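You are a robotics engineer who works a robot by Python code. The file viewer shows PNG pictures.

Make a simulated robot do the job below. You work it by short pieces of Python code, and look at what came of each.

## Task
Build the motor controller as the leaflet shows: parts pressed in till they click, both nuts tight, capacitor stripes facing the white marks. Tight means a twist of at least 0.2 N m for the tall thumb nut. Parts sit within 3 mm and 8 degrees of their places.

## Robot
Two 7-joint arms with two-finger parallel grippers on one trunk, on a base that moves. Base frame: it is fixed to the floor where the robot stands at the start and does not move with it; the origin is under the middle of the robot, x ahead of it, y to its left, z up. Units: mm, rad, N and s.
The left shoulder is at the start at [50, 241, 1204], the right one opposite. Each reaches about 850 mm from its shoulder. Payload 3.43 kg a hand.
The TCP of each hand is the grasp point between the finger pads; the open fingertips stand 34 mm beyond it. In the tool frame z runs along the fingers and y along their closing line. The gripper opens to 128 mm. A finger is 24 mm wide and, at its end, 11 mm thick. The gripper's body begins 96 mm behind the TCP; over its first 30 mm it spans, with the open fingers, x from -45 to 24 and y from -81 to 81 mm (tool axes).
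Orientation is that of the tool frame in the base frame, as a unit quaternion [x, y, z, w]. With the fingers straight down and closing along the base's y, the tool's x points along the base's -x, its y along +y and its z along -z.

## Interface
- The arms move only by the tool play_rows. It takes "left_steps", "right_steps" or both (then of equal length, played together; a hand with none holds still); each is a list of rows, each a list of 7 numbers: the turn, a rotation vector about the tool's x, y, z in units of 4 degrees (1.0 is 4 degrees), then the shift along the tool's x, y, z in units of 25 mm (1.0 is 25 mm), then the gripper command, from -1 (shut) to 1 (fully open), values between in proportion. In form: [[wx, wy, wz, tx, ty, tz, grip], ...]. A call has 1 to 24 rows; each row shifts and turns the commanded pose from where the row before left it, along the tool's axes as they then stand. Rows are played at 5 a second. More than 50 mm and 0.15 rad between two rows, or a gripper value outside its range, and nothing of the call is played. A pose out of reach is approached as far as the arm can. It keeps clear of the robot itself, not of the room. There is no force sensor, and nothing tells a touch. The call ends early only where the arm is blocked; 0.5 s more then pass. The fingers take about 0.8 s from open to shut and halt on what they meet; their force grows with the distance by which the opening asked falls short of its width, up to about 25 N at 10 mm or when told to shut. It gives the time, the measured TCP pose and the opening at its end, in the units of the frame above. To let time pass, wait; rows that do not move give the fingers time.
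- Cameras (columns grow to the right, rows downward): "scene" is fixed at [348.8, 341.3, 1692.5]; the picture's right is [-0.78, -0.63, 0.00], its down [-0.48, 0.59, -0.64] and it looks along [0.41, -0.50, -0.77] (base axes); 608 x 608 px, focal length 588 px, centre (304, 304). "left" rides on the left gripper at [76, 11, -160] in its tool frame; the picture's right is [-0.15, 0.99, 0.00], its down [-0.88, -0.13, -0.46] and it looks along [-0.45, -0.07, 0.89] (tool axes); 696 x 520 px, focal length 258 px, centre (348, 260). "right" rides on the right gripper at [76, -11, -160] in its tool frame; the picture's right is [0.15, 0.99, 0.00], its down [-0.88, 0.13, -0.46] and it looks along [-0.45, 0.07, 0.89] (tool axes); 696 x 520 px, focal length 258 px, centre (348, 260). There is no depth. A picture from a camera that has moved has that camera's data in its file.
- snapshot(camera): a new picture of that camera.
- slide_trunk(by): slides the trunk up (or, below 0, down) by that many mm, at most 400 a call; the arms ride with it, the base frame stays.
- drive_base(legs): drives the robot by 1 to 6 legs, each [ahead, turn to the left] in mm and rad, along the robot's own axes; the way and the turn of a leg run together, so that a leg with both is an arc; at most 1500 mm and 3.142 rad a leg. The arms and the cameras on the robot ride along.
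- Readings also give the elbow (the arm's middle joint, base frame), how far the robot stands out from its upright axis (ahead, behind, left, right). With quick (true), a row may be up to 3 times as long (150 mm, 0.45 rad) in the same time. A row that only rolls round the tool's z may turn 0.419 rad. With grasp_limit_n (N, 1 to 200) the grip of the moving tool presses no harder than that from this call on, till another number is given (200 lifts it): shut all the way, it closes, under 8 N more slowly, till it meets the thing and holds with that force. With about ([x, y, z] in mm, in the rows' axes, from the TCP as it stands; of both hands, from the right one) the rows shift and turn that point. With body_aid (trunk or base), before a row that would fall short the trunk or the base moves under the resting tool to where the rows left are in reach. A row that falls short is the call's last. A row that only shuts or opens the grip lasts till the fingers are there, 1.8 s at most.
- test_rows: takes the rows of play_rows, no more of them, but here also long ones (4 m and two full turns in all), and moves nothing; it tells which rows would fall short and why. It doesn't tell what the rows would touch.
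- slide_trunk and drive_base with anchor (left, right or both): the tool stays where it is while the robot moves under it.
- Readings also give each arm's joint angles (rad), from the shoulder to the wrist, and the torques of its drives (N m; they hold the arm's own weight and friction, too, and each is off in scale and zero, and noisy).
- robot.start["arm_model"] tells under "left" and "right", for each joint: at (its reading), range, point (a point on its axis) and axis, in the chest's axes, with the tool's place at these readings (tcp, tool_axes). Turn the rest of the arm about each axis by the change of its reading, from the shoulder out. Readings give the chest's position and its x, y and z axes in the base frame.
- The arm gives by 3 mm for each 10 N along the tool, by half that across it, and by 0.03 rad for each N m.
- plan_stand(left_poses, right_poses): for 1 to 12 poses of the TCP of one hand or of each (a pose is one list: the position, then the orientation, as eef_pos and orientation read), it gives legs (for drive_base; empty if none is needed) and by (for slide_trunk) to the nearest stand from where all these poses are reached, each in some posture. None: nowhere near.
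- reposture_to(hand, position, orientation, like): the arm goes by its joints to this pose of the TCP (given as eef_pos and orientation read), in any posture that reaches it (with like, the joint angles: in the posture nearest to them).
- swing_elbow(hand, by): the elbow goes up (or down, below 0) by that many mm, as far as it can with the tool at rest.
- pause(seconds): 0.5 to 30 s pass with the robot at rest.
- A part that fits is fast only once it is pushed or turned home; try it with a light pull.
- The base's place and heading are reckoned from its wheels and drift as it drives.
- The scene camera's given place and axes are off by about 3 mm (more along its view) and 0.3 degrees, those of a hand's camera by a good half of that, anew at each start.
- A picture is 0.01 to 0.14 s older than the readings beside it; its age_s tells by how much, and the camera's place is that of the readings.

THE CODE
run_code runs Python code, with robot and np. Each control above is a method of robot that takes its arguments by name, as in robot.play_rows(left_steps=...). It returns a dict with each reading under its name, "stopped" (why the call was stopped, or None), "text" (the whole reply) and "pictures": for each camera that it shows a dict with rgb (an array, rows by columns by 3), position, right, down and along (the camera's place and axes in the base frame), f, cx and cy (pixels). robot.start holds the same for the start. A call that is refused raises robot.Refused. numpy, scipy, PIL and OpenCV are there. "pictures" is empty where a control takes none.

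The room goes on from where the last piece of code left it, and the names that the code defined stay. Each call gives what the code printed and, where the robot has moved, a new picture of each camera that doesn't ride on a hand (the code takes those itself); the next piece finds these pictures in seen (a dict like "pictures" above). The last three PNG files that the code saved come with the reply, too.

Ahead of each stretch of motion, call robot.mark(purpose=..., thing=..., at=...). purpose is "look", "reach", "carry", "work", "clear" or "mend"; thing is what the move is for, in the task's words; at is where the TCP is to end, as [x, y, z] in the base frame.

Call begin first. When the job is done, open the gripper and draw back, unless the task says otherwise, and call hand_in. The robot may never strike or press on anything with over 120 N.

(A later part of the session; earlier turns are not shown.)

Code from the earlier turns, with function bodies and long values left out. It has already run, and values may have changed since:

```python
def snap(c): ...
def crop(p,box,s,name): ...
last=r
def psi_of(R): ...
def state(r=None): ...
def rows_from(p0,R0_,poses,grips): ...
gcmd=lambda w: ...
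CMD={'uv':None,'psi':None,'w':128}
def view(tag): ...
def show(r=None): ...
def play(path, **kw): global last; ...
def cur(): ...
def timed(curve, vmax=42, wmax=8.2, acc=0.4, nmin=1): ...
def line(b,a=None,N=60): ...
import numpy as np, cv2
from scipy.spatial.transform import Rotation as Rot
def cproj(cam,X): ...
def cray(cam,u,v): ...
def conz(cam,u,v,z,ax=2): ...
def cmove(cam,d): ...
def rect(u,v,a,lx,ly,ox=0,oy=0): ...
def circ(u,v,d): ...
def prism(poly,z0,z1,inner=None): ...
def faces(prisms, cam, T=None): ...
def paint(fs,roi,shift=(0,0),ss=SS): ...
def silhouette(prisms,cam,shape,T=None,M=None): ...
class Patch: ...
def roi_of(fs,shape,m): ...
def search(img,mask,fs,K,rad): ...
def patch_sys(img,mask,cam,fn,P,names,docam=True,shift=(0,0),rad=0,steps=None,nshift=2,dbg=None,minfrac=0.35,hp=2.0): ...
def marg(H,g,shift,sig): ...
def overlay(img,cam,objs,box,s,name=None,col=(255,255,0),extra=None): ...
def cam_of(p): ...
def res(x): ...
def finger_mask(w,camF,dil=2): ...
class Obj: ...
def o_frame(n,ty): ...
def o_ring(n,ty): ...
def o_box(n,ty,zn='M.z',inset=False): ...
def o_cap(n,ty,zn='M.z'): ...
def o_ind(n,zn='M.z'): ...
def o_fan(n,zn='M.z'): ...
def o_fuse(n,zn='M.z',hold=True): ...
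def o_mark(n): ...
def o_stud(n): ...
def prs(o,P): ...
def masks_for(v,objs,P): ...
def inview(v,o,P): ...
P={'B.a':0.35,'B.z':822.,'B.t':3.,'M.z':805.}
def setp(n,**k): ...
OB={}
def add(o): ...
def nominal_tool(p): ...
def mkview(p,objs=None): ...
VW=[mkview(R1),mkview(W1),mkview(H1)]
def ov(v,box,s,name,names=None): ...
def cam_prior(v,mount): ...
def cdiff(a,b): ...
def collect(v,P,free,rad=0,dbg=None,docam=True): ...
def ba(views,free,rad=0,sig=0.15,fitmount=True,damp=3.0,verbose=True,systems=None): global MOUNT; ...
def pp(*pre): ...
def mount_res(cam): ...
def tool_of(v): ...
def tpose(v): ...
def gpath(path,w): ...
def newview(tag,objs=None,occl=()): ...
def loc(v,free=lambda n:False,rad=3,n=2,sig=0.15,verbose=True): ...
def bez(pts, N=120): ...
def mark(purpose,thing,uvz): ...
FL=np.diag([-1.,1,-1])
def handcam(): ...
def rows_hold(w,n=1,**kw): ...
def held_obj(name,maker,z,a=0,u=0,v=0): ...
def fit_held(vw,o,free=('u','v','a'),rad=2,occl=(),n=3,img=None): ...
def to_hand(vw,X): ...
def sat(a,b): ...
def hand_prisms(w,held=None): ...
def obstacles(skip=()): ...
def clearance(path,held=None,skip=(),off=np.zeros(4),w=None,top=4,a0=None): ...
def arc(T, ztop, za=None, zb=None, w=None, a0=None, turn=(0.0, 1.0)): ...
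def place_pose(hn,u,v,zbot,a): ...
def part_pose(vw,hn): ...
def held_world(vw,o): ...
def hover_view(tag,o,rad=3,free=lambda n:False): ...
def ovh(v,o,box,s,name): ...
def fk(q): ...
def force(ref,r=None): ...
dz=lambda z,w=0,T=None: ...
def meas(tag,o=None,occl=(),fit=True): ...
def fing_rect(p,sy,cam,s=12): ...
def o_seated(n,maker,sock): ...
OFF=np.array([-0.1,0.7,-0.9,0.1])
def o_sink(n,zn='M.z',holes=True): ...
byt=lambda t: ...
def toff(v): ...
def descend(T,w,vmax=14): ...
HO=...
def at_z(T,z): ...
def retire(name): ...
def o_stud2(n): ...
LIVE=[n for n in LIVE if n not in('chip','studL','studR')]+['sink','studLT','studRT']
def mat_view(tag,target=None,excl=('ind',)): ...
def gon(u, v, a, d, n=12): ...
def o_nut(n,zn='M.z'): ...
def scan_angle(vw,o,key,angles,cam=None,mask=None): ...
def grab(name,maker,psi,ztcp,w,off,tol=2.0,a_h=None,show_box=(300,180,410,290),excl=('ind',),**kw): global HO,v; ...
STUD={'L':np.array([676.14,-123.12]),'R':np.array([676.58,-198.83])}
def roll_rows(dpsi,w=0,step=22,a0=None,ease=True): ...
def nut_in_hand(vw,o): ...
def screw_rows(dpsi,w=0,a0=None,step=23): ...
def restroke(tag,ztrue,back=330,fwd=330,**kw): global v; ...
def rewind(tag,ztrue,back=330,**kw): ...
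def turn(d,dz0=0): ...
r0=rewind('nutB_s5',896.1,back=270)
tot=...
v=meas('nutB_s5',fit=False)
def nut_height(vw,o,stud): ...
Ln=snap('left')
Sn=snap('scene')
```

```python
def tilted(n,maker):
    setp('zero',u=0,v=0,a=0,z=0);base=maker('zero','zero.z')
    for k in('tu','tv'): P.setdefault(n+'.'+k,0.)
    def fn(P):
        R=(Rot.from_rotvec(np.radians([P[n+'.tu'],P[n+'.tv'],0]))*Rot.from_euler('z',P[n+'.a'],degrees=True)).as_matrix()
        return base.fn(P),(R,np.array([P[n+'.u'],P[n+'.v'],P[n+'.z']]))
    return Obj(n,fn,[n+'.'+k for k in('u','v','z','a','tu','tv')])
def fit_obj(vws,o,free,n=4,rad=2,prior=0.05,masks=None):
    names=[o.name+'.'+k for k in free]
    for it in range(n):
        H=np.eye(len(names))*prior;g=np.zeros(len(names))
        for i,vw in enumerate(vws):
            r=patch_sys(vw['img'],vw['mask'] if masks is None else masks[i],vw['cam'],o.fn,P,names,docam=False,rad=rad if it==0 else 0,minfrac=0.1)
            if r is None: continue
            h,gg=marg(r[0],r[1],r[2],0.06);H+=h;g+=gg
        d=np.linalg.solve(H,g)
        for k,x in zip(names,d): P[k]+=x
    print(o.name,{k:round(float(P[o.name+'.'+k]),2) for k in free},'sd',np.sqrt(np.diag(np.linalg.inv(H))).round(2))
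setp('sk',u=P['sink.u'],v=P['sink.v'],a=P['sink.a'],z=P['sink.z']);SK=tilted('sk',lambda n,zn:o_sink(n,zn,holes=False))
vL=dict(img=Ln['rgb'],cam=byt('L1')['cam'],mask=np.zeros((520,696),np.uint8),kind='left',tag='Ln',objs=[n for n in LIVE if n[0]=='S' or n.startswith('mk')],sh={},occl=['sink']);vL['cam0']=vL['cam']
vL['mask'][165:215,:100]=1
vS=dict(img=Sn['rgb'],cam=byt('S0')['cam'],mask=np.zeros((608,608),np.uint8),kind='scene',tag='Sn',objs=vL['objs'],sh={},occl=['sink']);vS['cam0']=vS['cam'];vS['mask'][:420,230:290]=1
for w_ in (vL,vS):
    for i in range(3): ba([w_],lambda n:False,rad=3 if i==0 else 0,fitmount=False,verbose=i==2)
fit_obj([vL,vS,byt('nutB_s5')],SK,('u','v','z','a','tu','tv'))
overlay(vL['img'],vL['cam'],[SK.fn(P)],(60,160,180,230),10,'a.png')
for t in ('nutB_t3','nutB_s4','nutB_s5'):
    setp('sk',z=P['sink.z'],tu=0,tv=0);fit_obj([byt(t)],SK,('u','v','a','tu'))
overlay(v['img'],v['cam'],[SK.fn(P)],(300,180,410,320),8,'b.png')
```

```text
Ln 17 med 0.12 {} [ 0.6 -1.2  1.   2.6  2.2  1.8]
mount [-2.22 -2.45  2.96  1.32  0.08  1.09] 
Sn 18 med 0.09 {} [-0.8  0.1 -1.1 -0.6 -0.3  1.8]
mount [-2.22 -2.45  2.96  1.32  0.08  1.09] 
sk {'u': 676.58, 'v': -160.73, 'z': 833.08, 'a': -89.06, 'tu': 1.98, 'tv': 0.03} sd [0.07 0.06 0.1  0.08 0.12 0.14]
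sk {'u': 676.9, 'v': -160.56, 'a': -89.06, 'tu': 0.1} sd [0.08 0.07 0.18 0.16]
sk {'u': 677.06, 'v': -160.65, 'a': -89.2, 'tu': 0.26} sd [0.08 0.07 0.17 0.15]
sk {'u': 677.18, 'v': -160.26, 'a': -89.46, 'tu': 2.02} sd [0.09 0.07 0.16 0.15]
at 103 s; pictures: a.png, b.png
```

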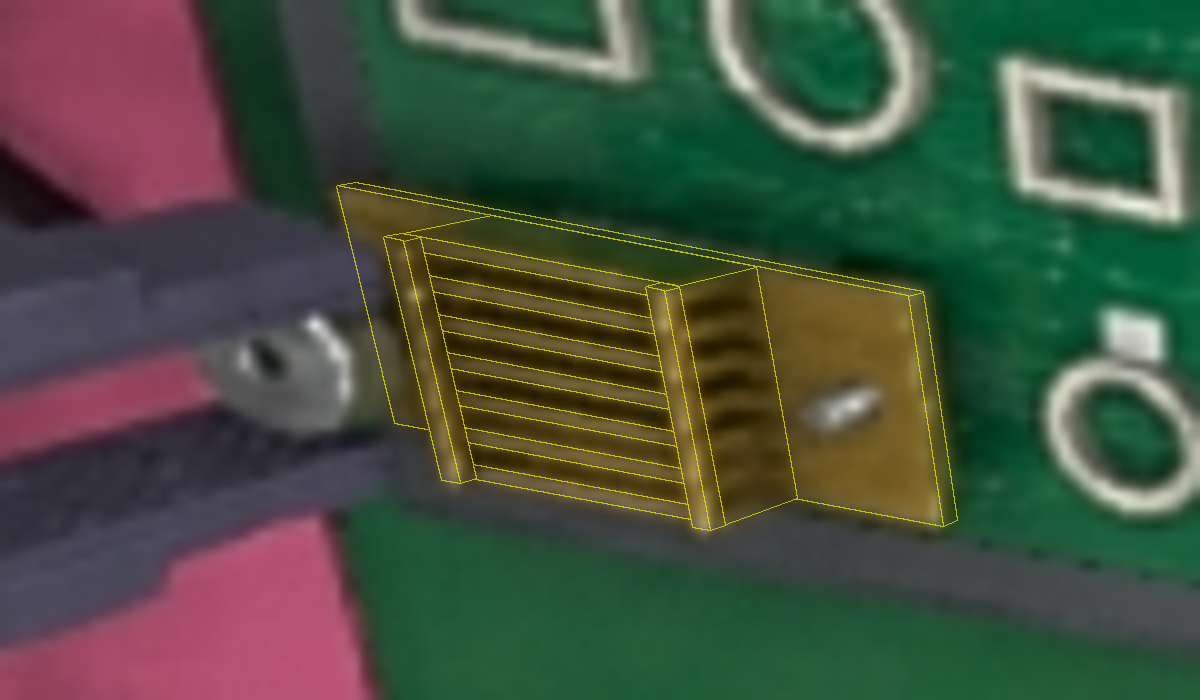

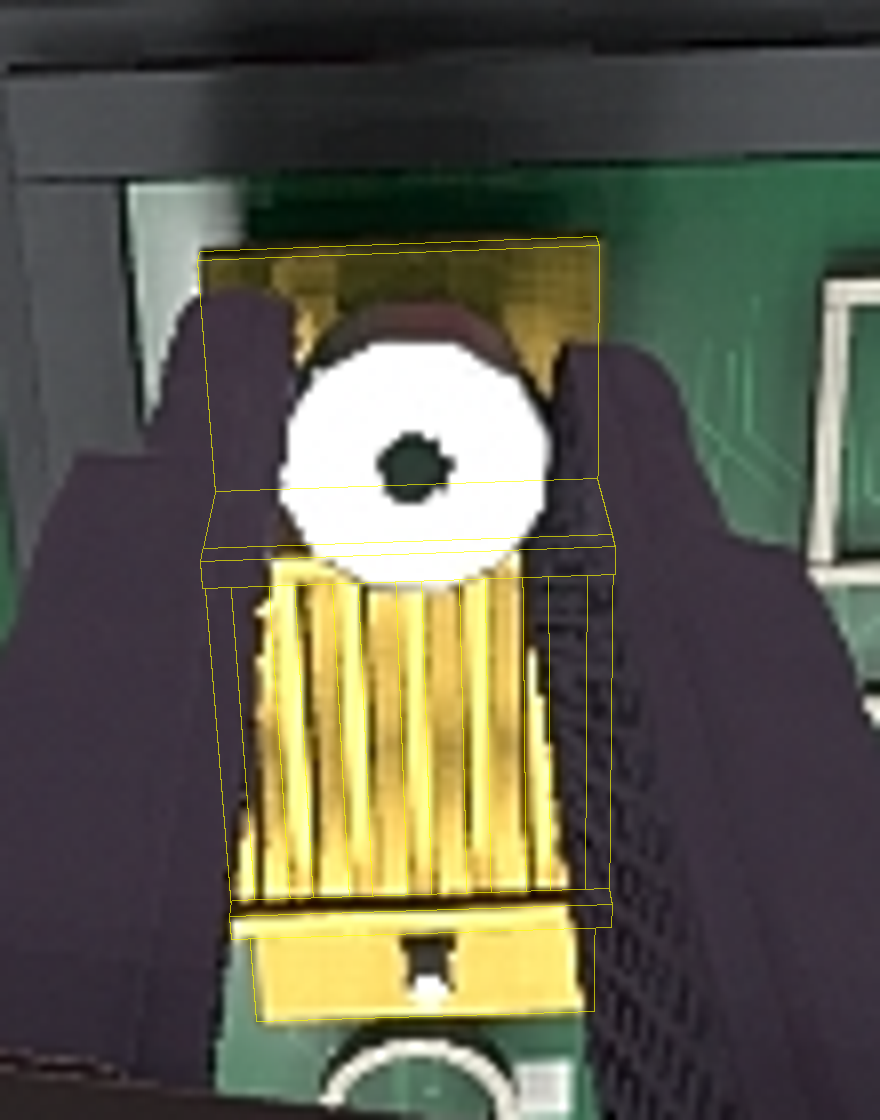

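```python
mark('mend','thumb nut',[*CMD['uv'][:2],896])
def static_views(mL=None,mS=None):
    out=[]
    for c,ref_ in (('left',vL),('scene',vS)):
        p=snap(c);w_=dict(img=p['rgb'],cam=ref_['cam'],cam0=ref_['cam0'],kind=c,tag=c,sh={},occl=[n for n in LIVE if not(n[0]=='S' or n.startswith('mk'))],objs=[n for n in LIVE if n[0]=='S' or n.startswith('mk')])
        x=cur();c_,s_=np.cos(np.radians(x[3])),np.sin(np.radians(x[3]));M=np.zeros(p['rgb'].shape[:2],np.uint8)
        for hn,pl,z0,z1 in hand_prisms(last['right_grip_width'],None)+[('w',circ(0,0,110),170,300)]:
            silhouette([prism(pl@np.array([[c_,s_],[-s_,c_]])+x[:2],z0+x[2],z1+x[2])],w_['cam'],M.shape,None,M)
        w_['mask']=cv2.dilate(M,np.ones((5,5),np.uint8))
        for i in range(2): ba([w_],lambda n:False,rad=2 if i==0 else 0,fitmount=False,verbose=False)
        out.append(w_)
    return out
def sink_tilt(v,nuts):
    ws=static_views()+[v];ms=[]
    for w_ in ws:
        M=w_['mask'].copy()
        for c in nuts: M|=cv2.dilate(silhouette([prism(circ(*c,15),836,860),prism(circ(*c,28),858,871)],w_['cam'],M.shape),np.ones((3,3),np.uint8))
        ms.append(M)
    fit_obj(ws,SK,('u','v','z','a','tu','tv'),masks=ms);return ws
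turn(-100)
v=meas('nutB_b1',fit=False);print(nut_height(v,HO,STUD['R']))
ws=sink_tilt(v,[STUD['R']])
overlay(ws[0]['img'],ws[0]['cam'],[SK.fn(P)],(60,160,180,230),10,'a.png');overlay(v['img'],v['cam'],[SK.fn(P)],(200,160,420,300),6,'b.png')
```

```text
t 104.8 tcp [ 678.3 -198.9  894.2] psi -179.81 tilt [0.24 0.08] w 24.4 elbow [ 525. -457. 1166.] chest z 1198.5 stop None
   q [1.22, 1.265, -1.396, 2.019, -1.737, 1.47, 1.1] tau [10.34, 2.5, 7.03, -0.06, 0.1, -0.28, -0.08]
nutB_b1 28 med 0.17 {'sink': 0.6} [-0.5 -0.1 -0.1  1.6  3.5  0.1]
mount [-2.22 -2.45  2.96  1.32  0.07  1.09] 
tool [ 676.57 -199.38  895.06 -179.77] tilt [0.04 0.14] minus cmd [-0.34  0.69 -1.15  0.33]
  part [ 675.58 -199.41  836.22 -172.27]
(np.float64(838.1341841102969), array([ 0.06962241, -0.38780195]), np.float64(895.0610815615624))
sk {'u': 676.45, 'v': -160.9, 'z': 832.67, 'a': -89.15, 'tu': 0.32, 'tv': 0.49} sd [0.05 0.05 0.11 0.04 0.06 0.07]
at 105 s; pictures: scene, a.png, b.png
```

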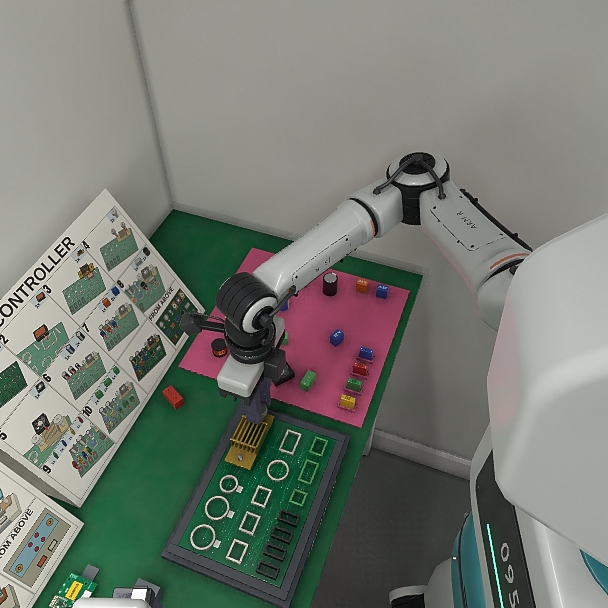

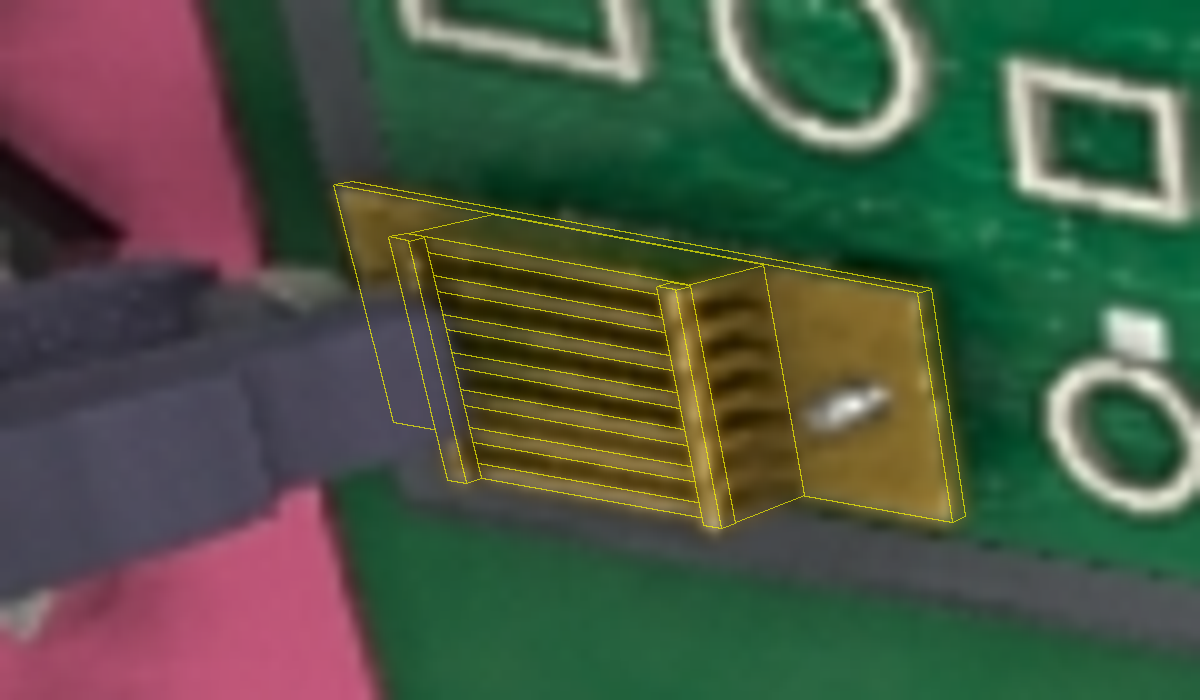

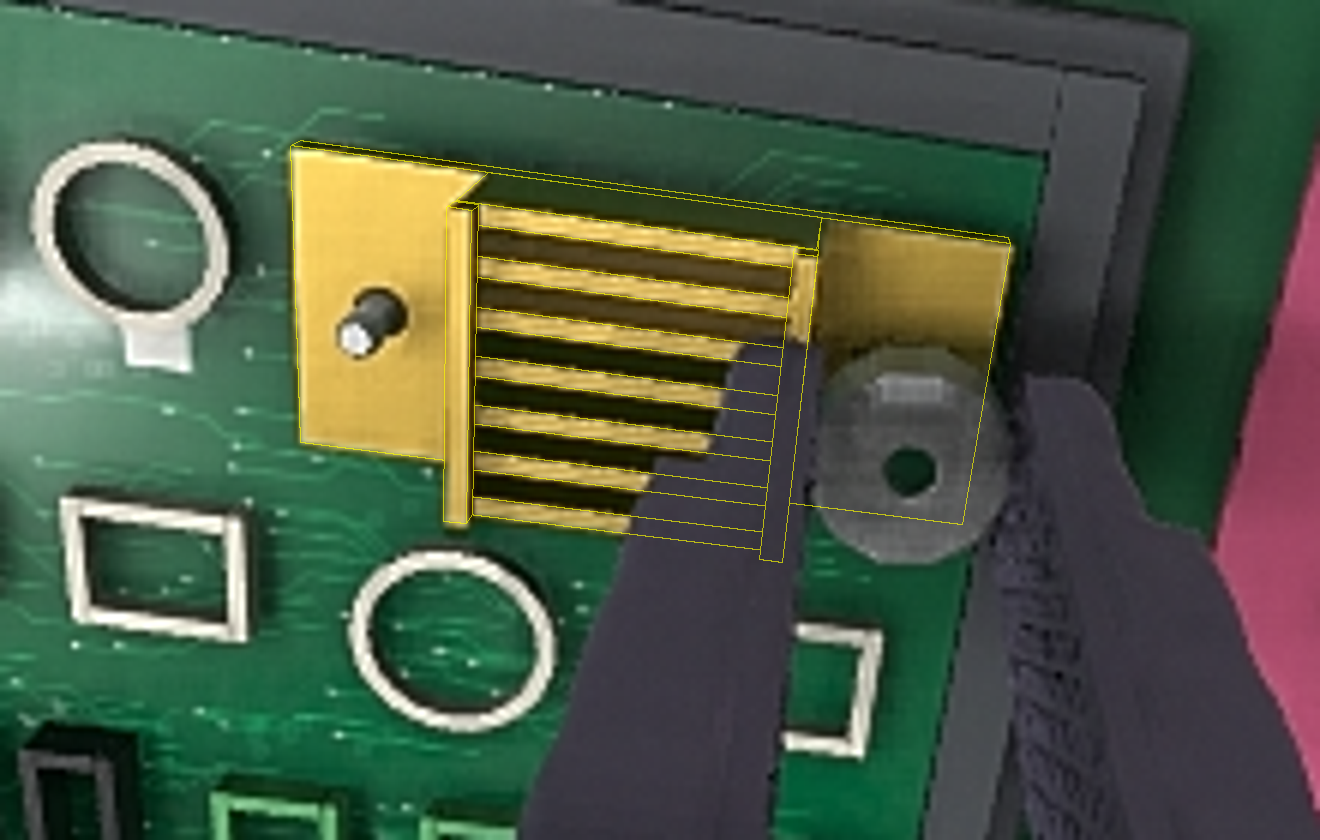

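```python
nb=dict(u=STUD['R'][0],v=STUD['R'][1],a=-180+6,z=836.8);setp('nutB',**nb);OB['nutB']=o_nut('nutB','nutB.z')
setp('sink',u=P['sk.u'],v=P['sk.v'],a=P['sk.a'],z=P['sk.z'])
LIVE=[n for n in LIVE if n!='studRT']+['nutB']
mark('clear','thumb nut',[*CMD['uv'][:2],920])
rows_hold(40)
T=np.r_[np.array([P['nutA.u'],P['nutA.v'],P['M.z']+32+35.5+14,P['nutA.a']-60])-OFF,40]
path=timed(arc(T,922,za=912,zb=888),vmax=38,wmax=13,acc=0.35)
if clearance(path,off=OFF)>3:
    mark('reach','thumb nut',[T[0],T[1],862])
    play(path)
    v,off=mat_view('nutA_hover','nutA',excl=())
    ovh(v,None,(0,0,696,400),2,'b.png')
    off=toff(v)
    grab('nutA',lambda n,zn:o_nut(n,zn),P['nutA.a']-60,P['M.z']+32+27,40,0.7*off+0.3*OFF,excl=(),grasp_limit_n=200)
```

```text
t 105.5 tcp [ 678.2 -198.9  894.2] psi -179.81 tilt [0.13 0.1 ] w 39.4 elbow [ 525. -457. 1166.] chest z 1198.5 stop None
   q [1.22, 1.265, -1.396, 2.019, -1.737, 1.47, 1.1] tau [11.07, 3.3, 6.67, -0.15, 0.03, -0.18, -0.02]
clear [('sink', (6.0, 'finger', 0)), ('nutB', (6.2, 'finger', 0)), ('capB', (12.8, 'finger', 13)), ('nutA', (14.8, 'finger', 13))]
Traceback (most recent call last):
  File "code67", line 11, in <module>
    play(path)
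    ~~~~^^^^^^
  File "code12", line 21, in play
    last=robot.play_rows(right_steps=rows[i:i+24],**kw)
Refused: row 3 steps farther than a row can; nothing moved
at 106 s; pictures: scene
```

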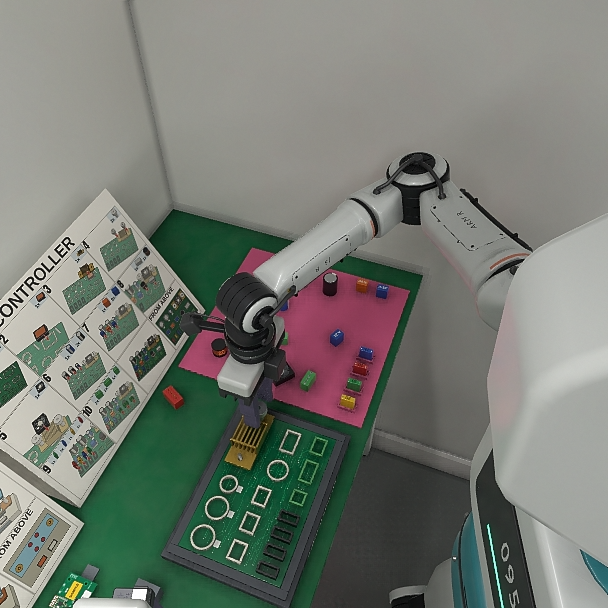

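```python
path=timed(arc(T,922,za=912,zb=888),vmax=38,acc=0.4)
if clearance(path,off=OFF)>3:
    mark('reach','thumb nut',[T[0],T[1],862])
    play(path)
    v,off=mat_view('nutA_hover','nutA',excl=())
    ovh(v,None,(0,0,696,400),2,'b.png')
    off=toff(v)
    grab('nutA',lambda n,zn:o_nut(n,zn),P['nutA.a']-60,P['M.z']+32+27,40,0.7*off+0.3*OFF,excl=(),grasp_limit_n=200)
```

```text
clear [('sink', (5.4, 'finger', 0)), ('nutB', (6.2, 'finger', 0)), ('capB', (12.8, 'finger', 19)), ('nutA', (14.8, 'finger', 19))]
t 110.0 tcp [ 725.7 -524.9  883.8] psi -39.79 tilt [-0.11 -0.2 ] w 39.4 elbow [ 439. -511. 1201.] chest z 1198.5 stop None
   q [1.075, 1.621, -1.372, 1.311, -1.471, 1.293, -2.419] tau [5.58, 9.91, 6.5, -0.63, 0.01, -0.3, -0.03]
nutA_hover 11 med 0.11 {} [-0.1  1.3  0.1  1.1  1.1 -0.1]
mount [-2.22 -2.45  2.96  1.32  0.07  1.09] max step 0.33
tool [ 724.84 -523.4   883.4   -39.83] tilt [-0.15 -0.15] minus cmd [ 0.7   1.75 -2.38  0.18]
nutA [np.float64(724.01), np.float64(-524.37), np.float64(19.78)] moved [np.float64(-0.02), np.float64(0.08), np.float64(-0.31)] seen
clear [('nutA', (6.9, 'finger', 1)), ('capB', (11.1, 'finger', 2)), ('t2', (12.7, 'finger', 2)), ('wall', (24.3, 'body', 1))]
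t 111.1 tcp [ 724.2 -525.4  861.9] psi -40.26 tilt [-0.21 -0.14] w 39.4 elbow [ 442. -510. 1197.] chest z 1198.5 stop None
   q [1.04, 1.604, -1.403, 1.292, -1.454, 1.229, -2.417] tau [5.73, 10.44, 5.78, -1.16, -0.03, -0.25, -0.06]
nutA_pre 10 med 0.12 {'t2': 0.7} [-0.4  0.6  0.3 -0.8  0.6 -0.2]
mount [-2.22 -2.45  2.96  1.32  0.07  1.09] max step 0.83
tool [ 723.43 -524.09  862.18  -40.43] tilt [-0.12 -0.18] minus cmd [-0.12  1.72 -2.13 -0.05]
nutA [np.float64(724.03), np.float64(-524.44), np.float64(19.49)] moved [np.float64(0.02), np.float64(-0.07), np.float64(-0.29)] seen
in hand frame [  0.66   0.35 -58.8 ]
t 111.8 tcp [ 724.2 -525.8  861.9] psi -40.26 tilt [-0.21 -0.14] w 26.1 elbow [ 442. -510. 1197.] chest z 1198.5 stop None
   q [1.038, 1.604, -1.401, 1.292, -1.452, 1.229, -2.417] tau [5.96, 9.55, 6.21, -1.1, -0.04, -0.16, -0.11]
tool [ 723.29 -524.5   862.07  -40.45] tilt [-0.13 -0.21] minus cmd [-0.27  1.3  -2.24 -0.07]
held hnutA {'u': np.float64(0.58), 'v': np.float64(-0.01), 'z': -58.69, 'a': np.float64(59.89)} sd [0.09 0.11 1.54] noise 18.9
at 112 s; pictures: scene, b.png, a.png
```

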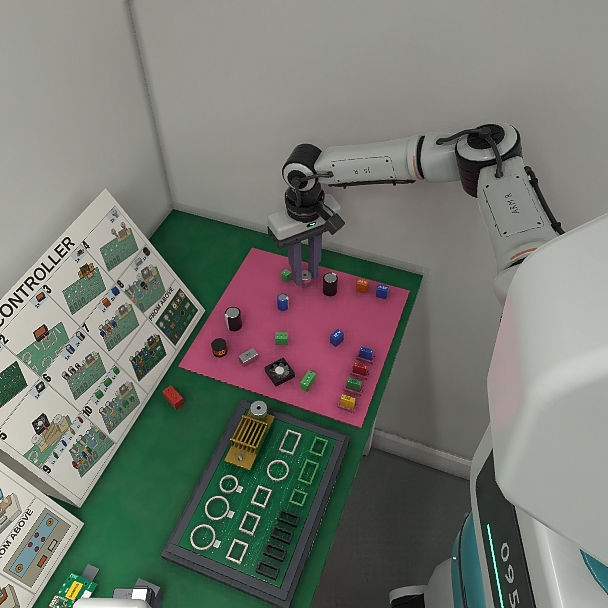

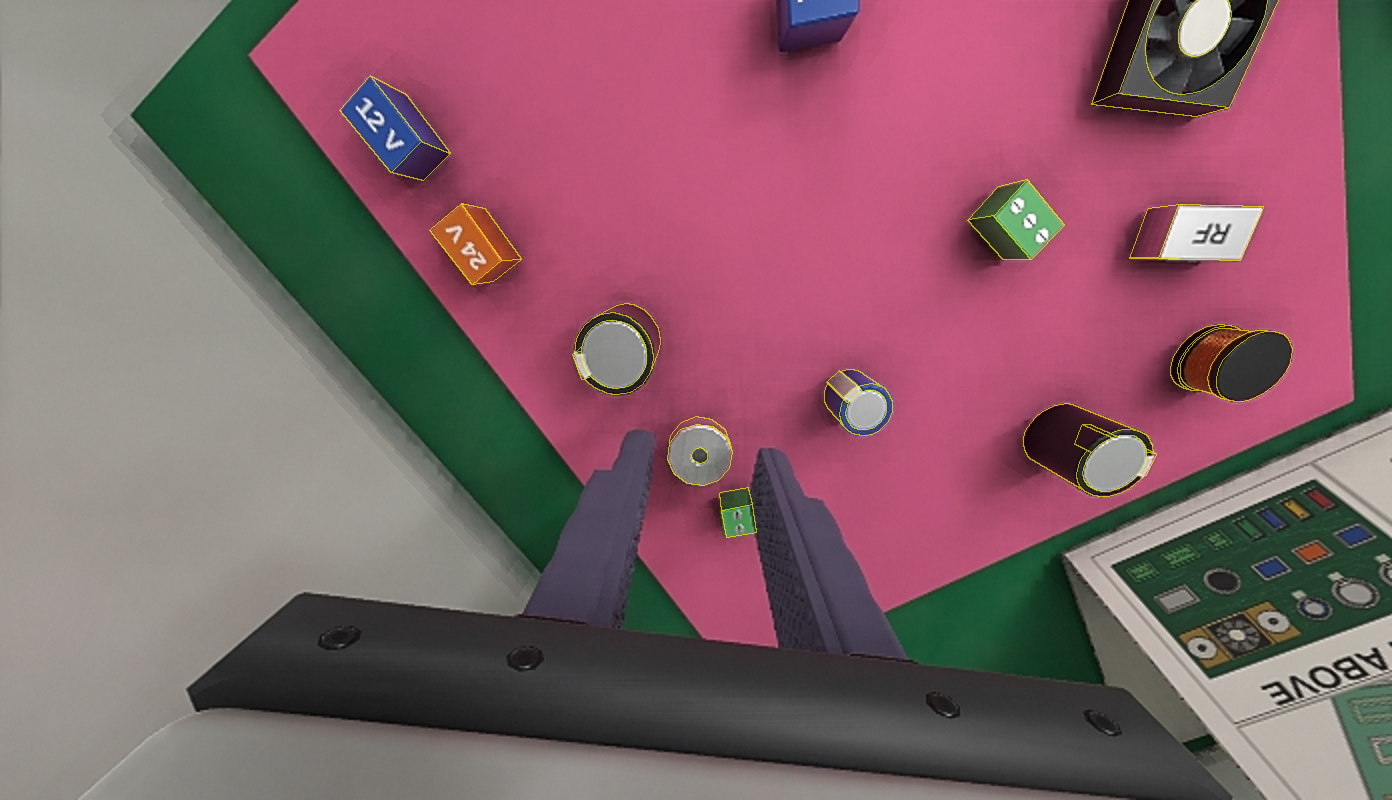

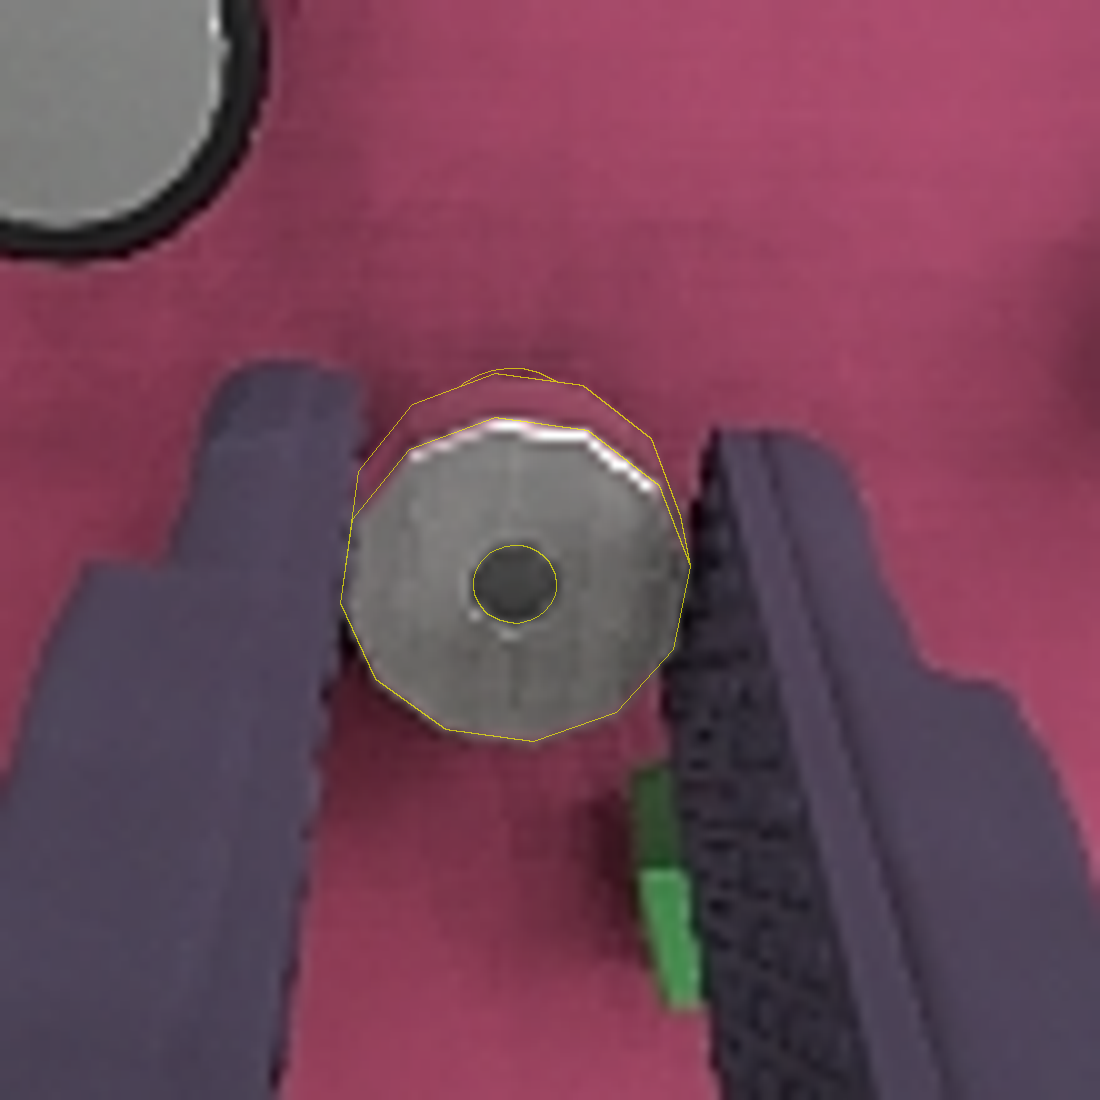

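```python
setp('hnutA',a=0)
OFFB=np.array([0.0,0.85,-1.0,0.15])
T=np.r_[place_pose('hnutA',*STUD['L'],P['B.z']+29.5+4.5,59)-OFFB,0]
path=timed(arc(T,945,za=885,zb=T[2]+12),vmax=34,acc=0.3)
cl=clearance(path,HO,w=26,off=OFFB);t=play(path,test=True);print(t)
if 'every row' in t and cl>3:
    mark('carry','thumb nut',[T[0],T[1],900])
    play(path+[path[-1]]);print([l for l in last['text'].split('\n') if 'allow' in l])
    v,off=hover_view('nutA_over',HO)
    hu,hv=P['hnutA.u'],P['hnutA.v']
    fit_held(v,HO,free=('u','v'))
    print('part',part_pose(v,'hnutA').round(2))
    ovh(v,HO,(250,130,560,330),4,'a.png')
```

```text
clear [('studLT', (4.7, 'held', 17)), ('sink', (7.4, 'held', 17)), ('capB', (13.8, 'finger', 0)), ('t2', (14.9, 'finger', 0))]
every row is in reach
t 116.1 tcp [ 675.7 -123.5  912.5] psi 58.76 tilt [0.11 0.04] w 26.1 elbow [ 571. -404. 1154.] chest z 1202.0 stop None
   q [1.269, 1.038, -1.381, 1.984, -1.74, 1.566, -2.885] tau [14.21, 1.54, 6.36, -0.13, -0.08, -0.09, -0.06]
["right joints allow a turn about the tool's z of: [5.934, 0.0]"]
nutA_over 15 med 0.19 {} [-0.3 -1.2  0.3  2.7  0.1  0.9]
mount [-2.22 -2.45  2.96  1.32  0.07  1.09] 
tool [ 675.25 -123.92  913.     58.72] tilt [0.18 0.11] minus cmd [-0.59  0.54 -1.6  -0.13]
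held hnutA {'u': np.float64(1.0), 'v': np.float64(0.13), 'z': -58.69, 'a': 0.0} sd [0.06 0.07] noise 34.1
part [ 675.84 -122.88  854.31   58.72]
at 116 s; pictures: scene, a.png
```

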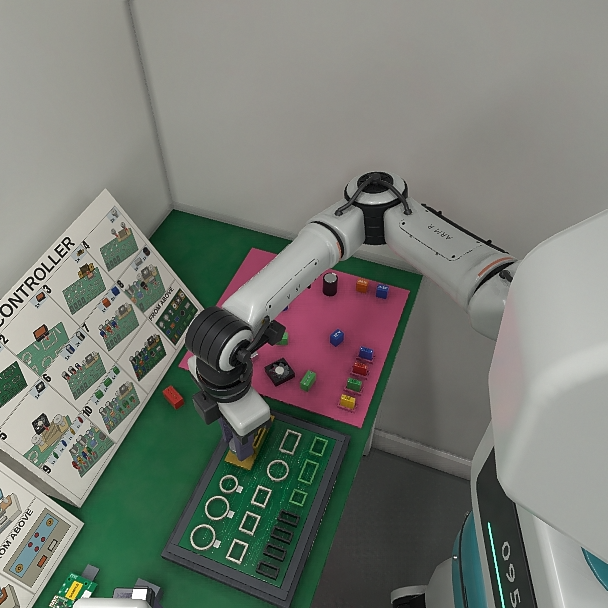

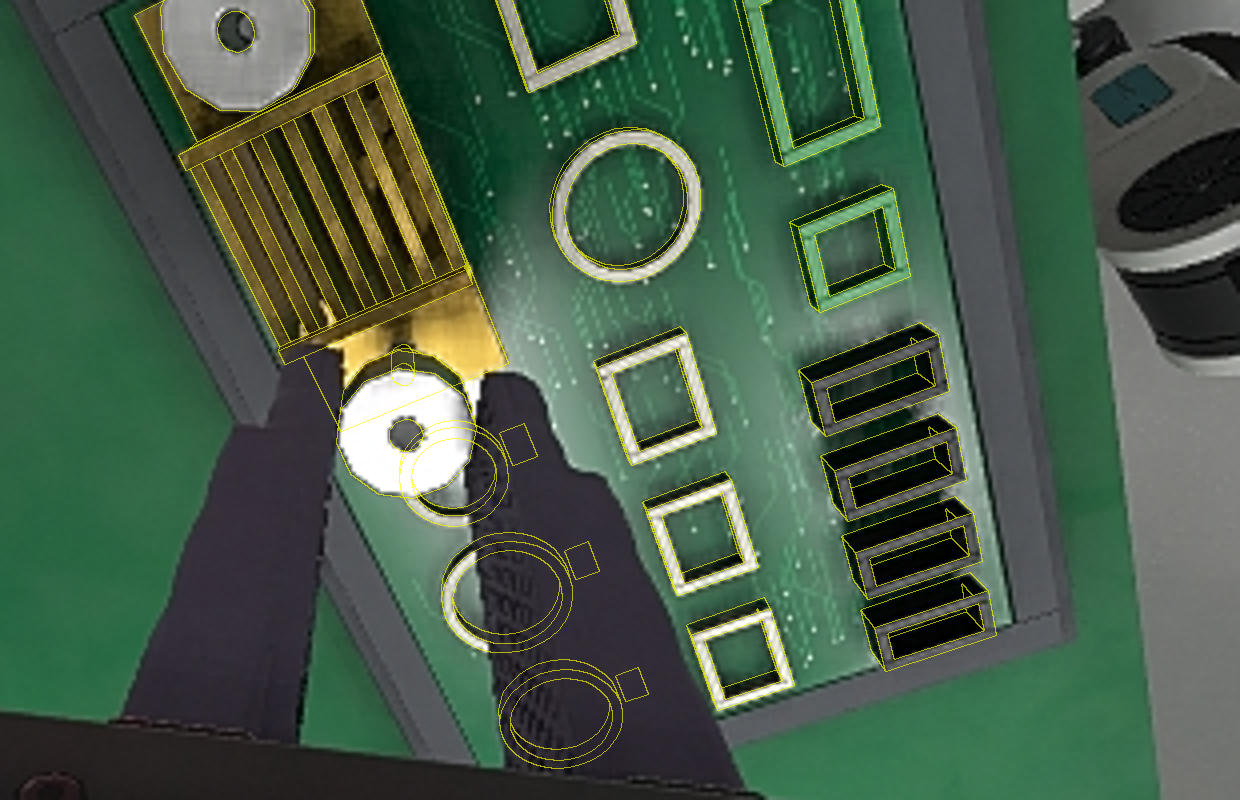

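```python
setp('hnutA',u=0.7,v=0.03);ref=last
pc=part_pose(v,'hnutA');d=np.r_[STUD['L'],845.2,pc[3]]-pc;print(d);d[:2]*=0.8
c0=cur();T=c0+np.r_[d,0]
play([at_z(T,c0[2]-1.5),at_z(T,c0[2]-4),at_z(T,c0[2]-6.5),T]);force(ref)
v=meas('nutA_on',fit=False)
pc=part_pose(v,'hnutA')
if pc[2]<847:
    T=cur();T[2]-=pc[2]-840.0
    play([at_z(T,T[2]+3.5),at_z(T,T[2]+1.3),T]);force(ref)
    v=meas('nutA_dn',fit=False)
```

```text
[ 0.37133411  0.07066082 -9.10815698  0.        ]
t 117.1 tcp [ 676.6 -124.   903. ] psi 58.76 tilt [ 0.15 -0.07] w 26.1 elbow [ 568. -407. 1148.] chest z 1202.0 stop None
   q [1.253, 1.035, -1.391, 1.977, -1.759, 1.548, -2.889] tau [12.68, 1.44, 6.69, 0.32, -0.04, -0.3, -0.12]
force on part (U,V,Z) [-0.3  0.8 -1.2] torque [ 0.04 -0.06  0.06]
nutA_on 15 med 0.16 {} [-1.  -0.3  0.6  1.5  0.7  1.9]
mount [-2.22 -2.45  2.96  1.32  0.07  1.09] 
tool [ 675.41 -124.14  903.83   58.77] tilt [ 0.25 -0.  ] minus cmd [-0.72  0.27 -1.66 -0.08]
  part [ 676.   -123.53  845.14   58.77]
t 117.8 tcp [ 675.2 -124.8  899.7] psi 58.76 tilt [ 0.15 -0.07] w 26.1 elbow [ 571. -404. 1150.] chest z 1202.0 stop None
   q [1.246, 1.035, -1.395, 1.974, -1.765, 1.541, -2.89] tau [11.87, 0.96, 6.56, 0.13, -0.12, -0.36, -0.06]
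force on part (U,V,Z) [ 0.1  1.2 -2.8] torque [-0.01 -0.07  0.  ]
nutA_dn 15 med 0.20 {} [-0.3 -0.1  0.6  1.1 -2.8  0.2]
mount [-2.22 -2.45  2.96  1.32  0.06  1.09] 
tool [ 675.61 -124.18  900.33   58.77] tilt [0.19 0.07] minus cmd [-0.52  0.23 -0.02 -0.08]
  part [ 676.14 -123.49  841.64   58.77]
at 118 s; pictures: scene
```

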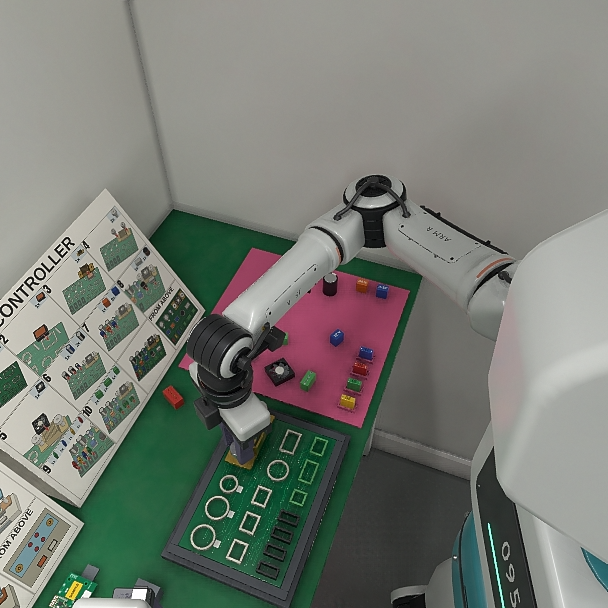

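```python
mark('work','thumb nut',[*STUD['L'],895])
OFFN=np.array([-0.45,0.5])
def about_rows(dpsi,stud,h,w=0,a0=None,pitch=1.25,ease=True,dz0=0):
    a=cur() if a0 is None else a0
    rows=roll_rows(dpsi,w,23,a0=a,ease=ease);n=len(rows)
    for i,x in enumerate(rows):
        c,s=np.cos(np.radians(x[3])),np.sin(np.radians(x[3]))
        want=stud-np.array([c*h[0]-s*h[1],s*h[0]+c*h[1]])-OFFN;f=min(1,(i+1)/min(4,n))
        x[:2]=a[:2]+(want-a[:2])*f;x[2]=a[2]+pitch*(x[3]-a[3])/360-dz0*f
    return rows
r0=last
try: play(about_rows(-330,STUD['L'],(0.65,0),dz0=0.2))
except robot.Refused as e:
    print(e);play(screw_rows(-330))
force(ref)
v=meas('nutA_s1',fit=False);nut_in_hand(v,HO);print(nut_height(v,HO,STUD['L']))
crop(v['p'],(300,180,410,290),8,'a.png')
```

```text
t 121.4 tcp [ 675.9 -123.6  899.4] psi 88.83 tilt [-0.03 -0.16] w 26.1 elbow [ 562. -401. 1107.] chest z 1202.4 stop None
   q [0.99, 0.983, -1.077, 1.965, -1.859, 1.686, 2.829] tau [10.74, 1.78, 5.63, 0.49, 0.04, -0.73, -0.06]
force on part (U,V,Z) [-0.4  1.8 -5.9] torque [ 0.18 -0.14 -0.  ]
nutA_s1 10 med 0.12 {} [-0.2 -0.6 -0.1  1.5 -0.9  5.4]
mount [-2.22 -2.45  2.96  1.32  0.06  1.08] 
tool [ 676.15 -123.97  898.98 -271.06] tilt [-0.15 -0.06] minus cmd [-0.43  0.3  -0.02  0.09]
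  part [ 675.98 -123.34  840.28 -271.06]
held hnutA {'u': np.float64(1.19), 'v': np.float64(0.13), 'z': -58.69, 'a': 0.0} sd [0.07 0.07] noise 32.4
   angle 0.0 [1.13 1.14 1.13 1.1  1.03 1.01 1.   1.01 1.04 1.08 1.12 1.14]
(np.float64(841.0433525326262), array([-0.11279563, -0.01903648]), np.float64(898.9776437156788))
at 121 s; pictures: scene, a.png
```

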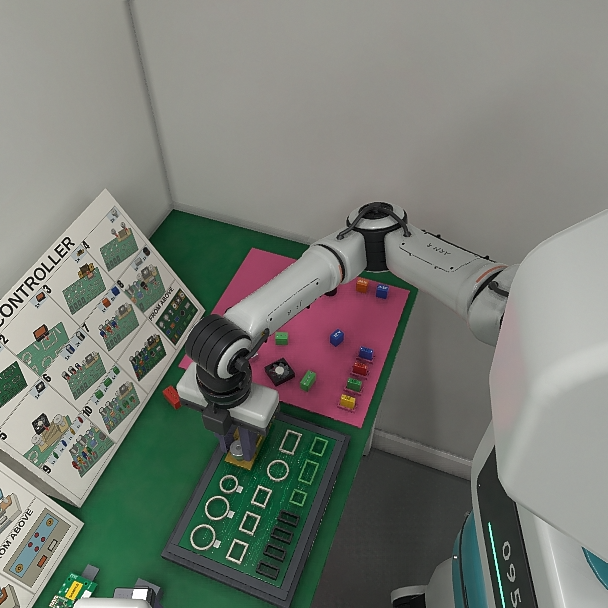

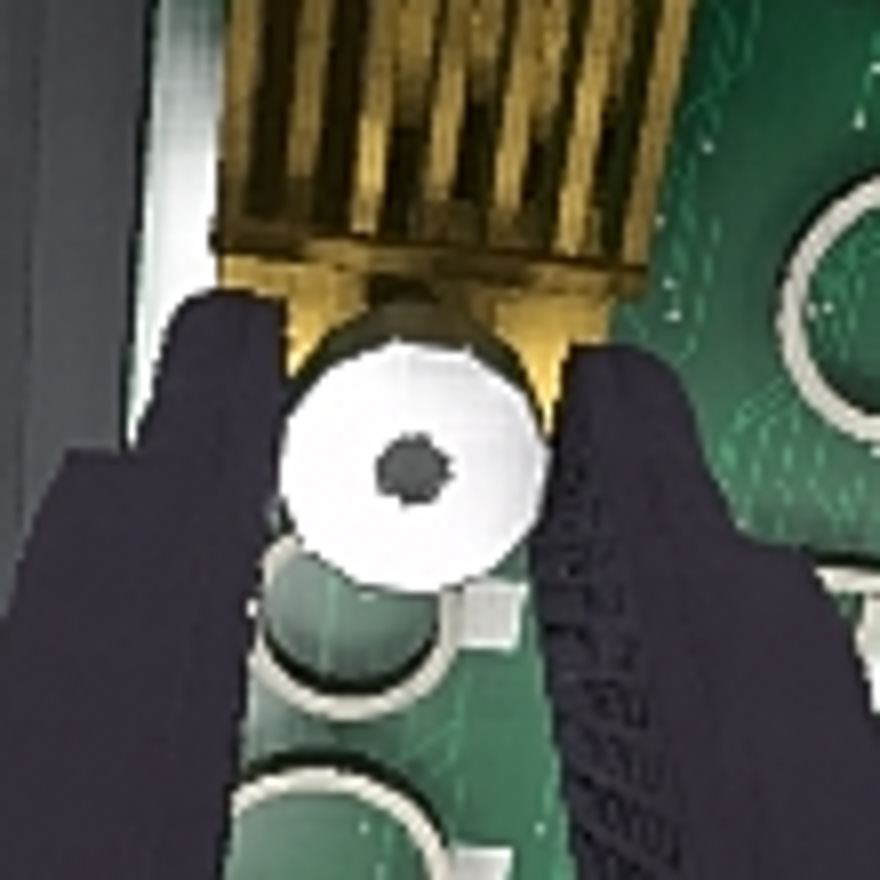

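```python
def rewind2(stud,ztrue,back=330,**kw):
    c=cur();c[2]+=0.8;o=c.copy();o[4]=36
    rows=about_rows(back,stud,(0,0),36,a0=o,pitch=0,dz0=o[2]-(ztrue+1.1))
    play([c,o]+rows)
    if last['stopped']: return None
    c=cur();c[4]=0
    play([c],**kw);return last
zt=899.2
for k in (2,3,4):
    r0=rewind2(STUD['L'],zt,grasp_limit_n=16)
    if r0 is None: break
    play(about_rows(-330,STUD['L'],(0,0),dz0=0.6));force(r0)
    v=meas('nutA_s%d'%k,fit=False);h=nut_height(v,HO,STUD['L']);print('  nut',h)
    zt-=1.15
    if last['stopped'] or last['right_joint torques'][6]>0.08: break
crop(v['p'],(300,180,410,290),8,'a.png')
```

```text
t 125.6 tcp [ 676.9 -123.6  898.4] psi 58.93 tilt [0.17 0.19] w 35.8 elbow [ 570. -401. 1148.] chest z 1201.2 stop None
   q [1.246, 1.031, -1.396, 1.969, -1.765, 1.534, -2.896] tau [13.82, 1.26, 6.55, -0.12, 0.0, -0.11, -0.08]
t 126.7 tcp [ 677.  -123.5  898.4] psi 58.93 tilt [0.17 0.19] w 25.3 elbow [ 570. -401. 1148.] chest z 1201.2 stop None
   q [1.244, 1.031, -1.396, 1.967, -1.765, 1.534, -2.897] tau [13.26, 2.01, 6.86, -0.31, -0.04, -0.17, -0.11]
t 130.3 tcp [ 676.6 -122.3  897.1] psi 88.99 tilt [ 0.07 -0.09] w 25.0 elbow [ 565. -396. 1107.] chest z 1202.2 stop None
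   q [0.984, 0.977, -1.075, 1.965, -1.868, 1.684, 2.831] tau [11.47, 2.77, 5.49, 0.64, 0.02, -0.2, -0.05]
force on part (U,V,Z) [-1.5 -0.  -3.7] torque [ 0.04 -0.24 -0.05]
nutA_s2 9 med 0.13 {} [-0.5 -0.9  0.2  1.4 -0.9  4.6]
mount [-2.22 -2.45  2.96  1.32  0.06  1.08] 
tool [ 676.06 -122.77  897.09 -271.  ] tilt [ 0.03 -0.03] minus cmd [-0.53  0.85 -1.46  0.15]
  part [ 675.98 -121.62  838.4  -271.  ]
  nut (np.float64(840.070867924028), array([-0.09113251, -0.01497612]), np.float64(897.0921011756982))
t 134.7 tcp [ 676.6 -122.4  897. ] psi 59.18 tilt [0. 0.] w 36.1 elbow [ 568. -404. 1146.] chest z 1200.2 stop None
   q [1.237, 1.028, -1.386, 1.967, -1.768, 1.543, -2.901] tau [12.83, 2.17, 7.5, 0.14, 0.06, -0.26, -0.06]
t 135.8 tcp [ 676.8 -122.5  897. ] psi 58.76 tilt [0. 0.] w 25.6 elbow [ 571. -403. 1146.] chest z 1200.2 stop None
   q [1.236, 1.028, -1.384, 1.967, -1.768, 1.543, -2.892] tau [13.31, 1.79, 6.89, -0.01, 0.03, -0.14, -0.12]
t 139.4 tcp [ 677.4 -122.4  896.5] psi 88.83 tilt [0. 0.] w 24.4 elbow [ 558. -398. 1103.] chest z 1200.6 stop None
   q [0.974, 0.979, -1.063, 1.967, -1.869, 1.686, 2.827] tau [10.93, 3.46, 5.81, 1.0, -0.04, -0.16, -0.03]
force on part (U,V,Z) [-1.2 -0.7 -3.8] torque [ 0.12 -0.29 -0.08]
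nutA_s3 9 med 0.10 {} [-0.7 -1.1  0.1  0.7  0.6  3.1]
mount [-2.22 -2.45  2.96  1.32  0.06  1.08] 
tool [ 676.04 -123.46  895.89 -271.07] tilt [0.04 0.11] minus cmd [-0.55  0.16 -1.51  0.08]
  part [ 675.95 -123.03  837.2  -271.07]
  nut (np.float64(838.8955821556457), array([-0.04377487, -0.00697321]), np.float64(895.8905949711991))
t 143.6 tcp [ 676.4 -120.4  896.2] psi 59.09 tilt [-0.3   0.13] w 36.4 elbow [ 570. -404. 1146.] chest z 1200.4 stop None
   q [1.246, 1.03, -1.403, 1.962, -1.761, 1.531, -2.901] tau [13.7, 1.29, 7.37, -0.13, 0.03, -0.06, -0.03]
t 144.5 tcp [ 676.5 -120.2  896.3] psi 59.18 tilt [-0.11 -0.04] w 26.0 elbow [ 570. -404. 1146.] chest z 1200.4 stop None
   q [1.246, 1.03, -1.403, 1.962, -1.761, 1.531, -2.902] tau [13.23, 2.12, 6.87, -0.36, 0.01, -0.14, -0.09]
t 148.1 tcp [ 676.6 -121.5  893.9] psi 88.93 tilt [-0.04  0.25] w 26.0 elbow [ 559. -401. 1106.] chest z 1202.3 stop None
   q [0.974, 0.981, -1.073, 1.962, -1.869, 1.674, 2.822] tau [11.67, 3.05, 5.92, 0.51, -0.07, -0.26, -0.04]
force on part (U,V,Z) [-0.8  0.  -3.1] torque [ 0.06 -0.24 -0.04]
nutA_s4 10 med 0.14 {} [-0.6 -1.8  0.3  1.1 -0.2  2.6]
mount [-2.22 -2.45  2.96  1.32  0.06  1.08] 
tool [ 676.12 -123.02  894.42 -271.01] tilt [-0.12  0.24] minus cmd [-0.47  0.6  -1.84  0.14]
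  part [ 675.92 -121.79  835.73 -271.01]
  nut (np.float64(838.0103759900969), array([-0.10372825, -0.0174882 ]), np.float64(894.4180217492973))
at 148 s; pictures: scene, a.png
```

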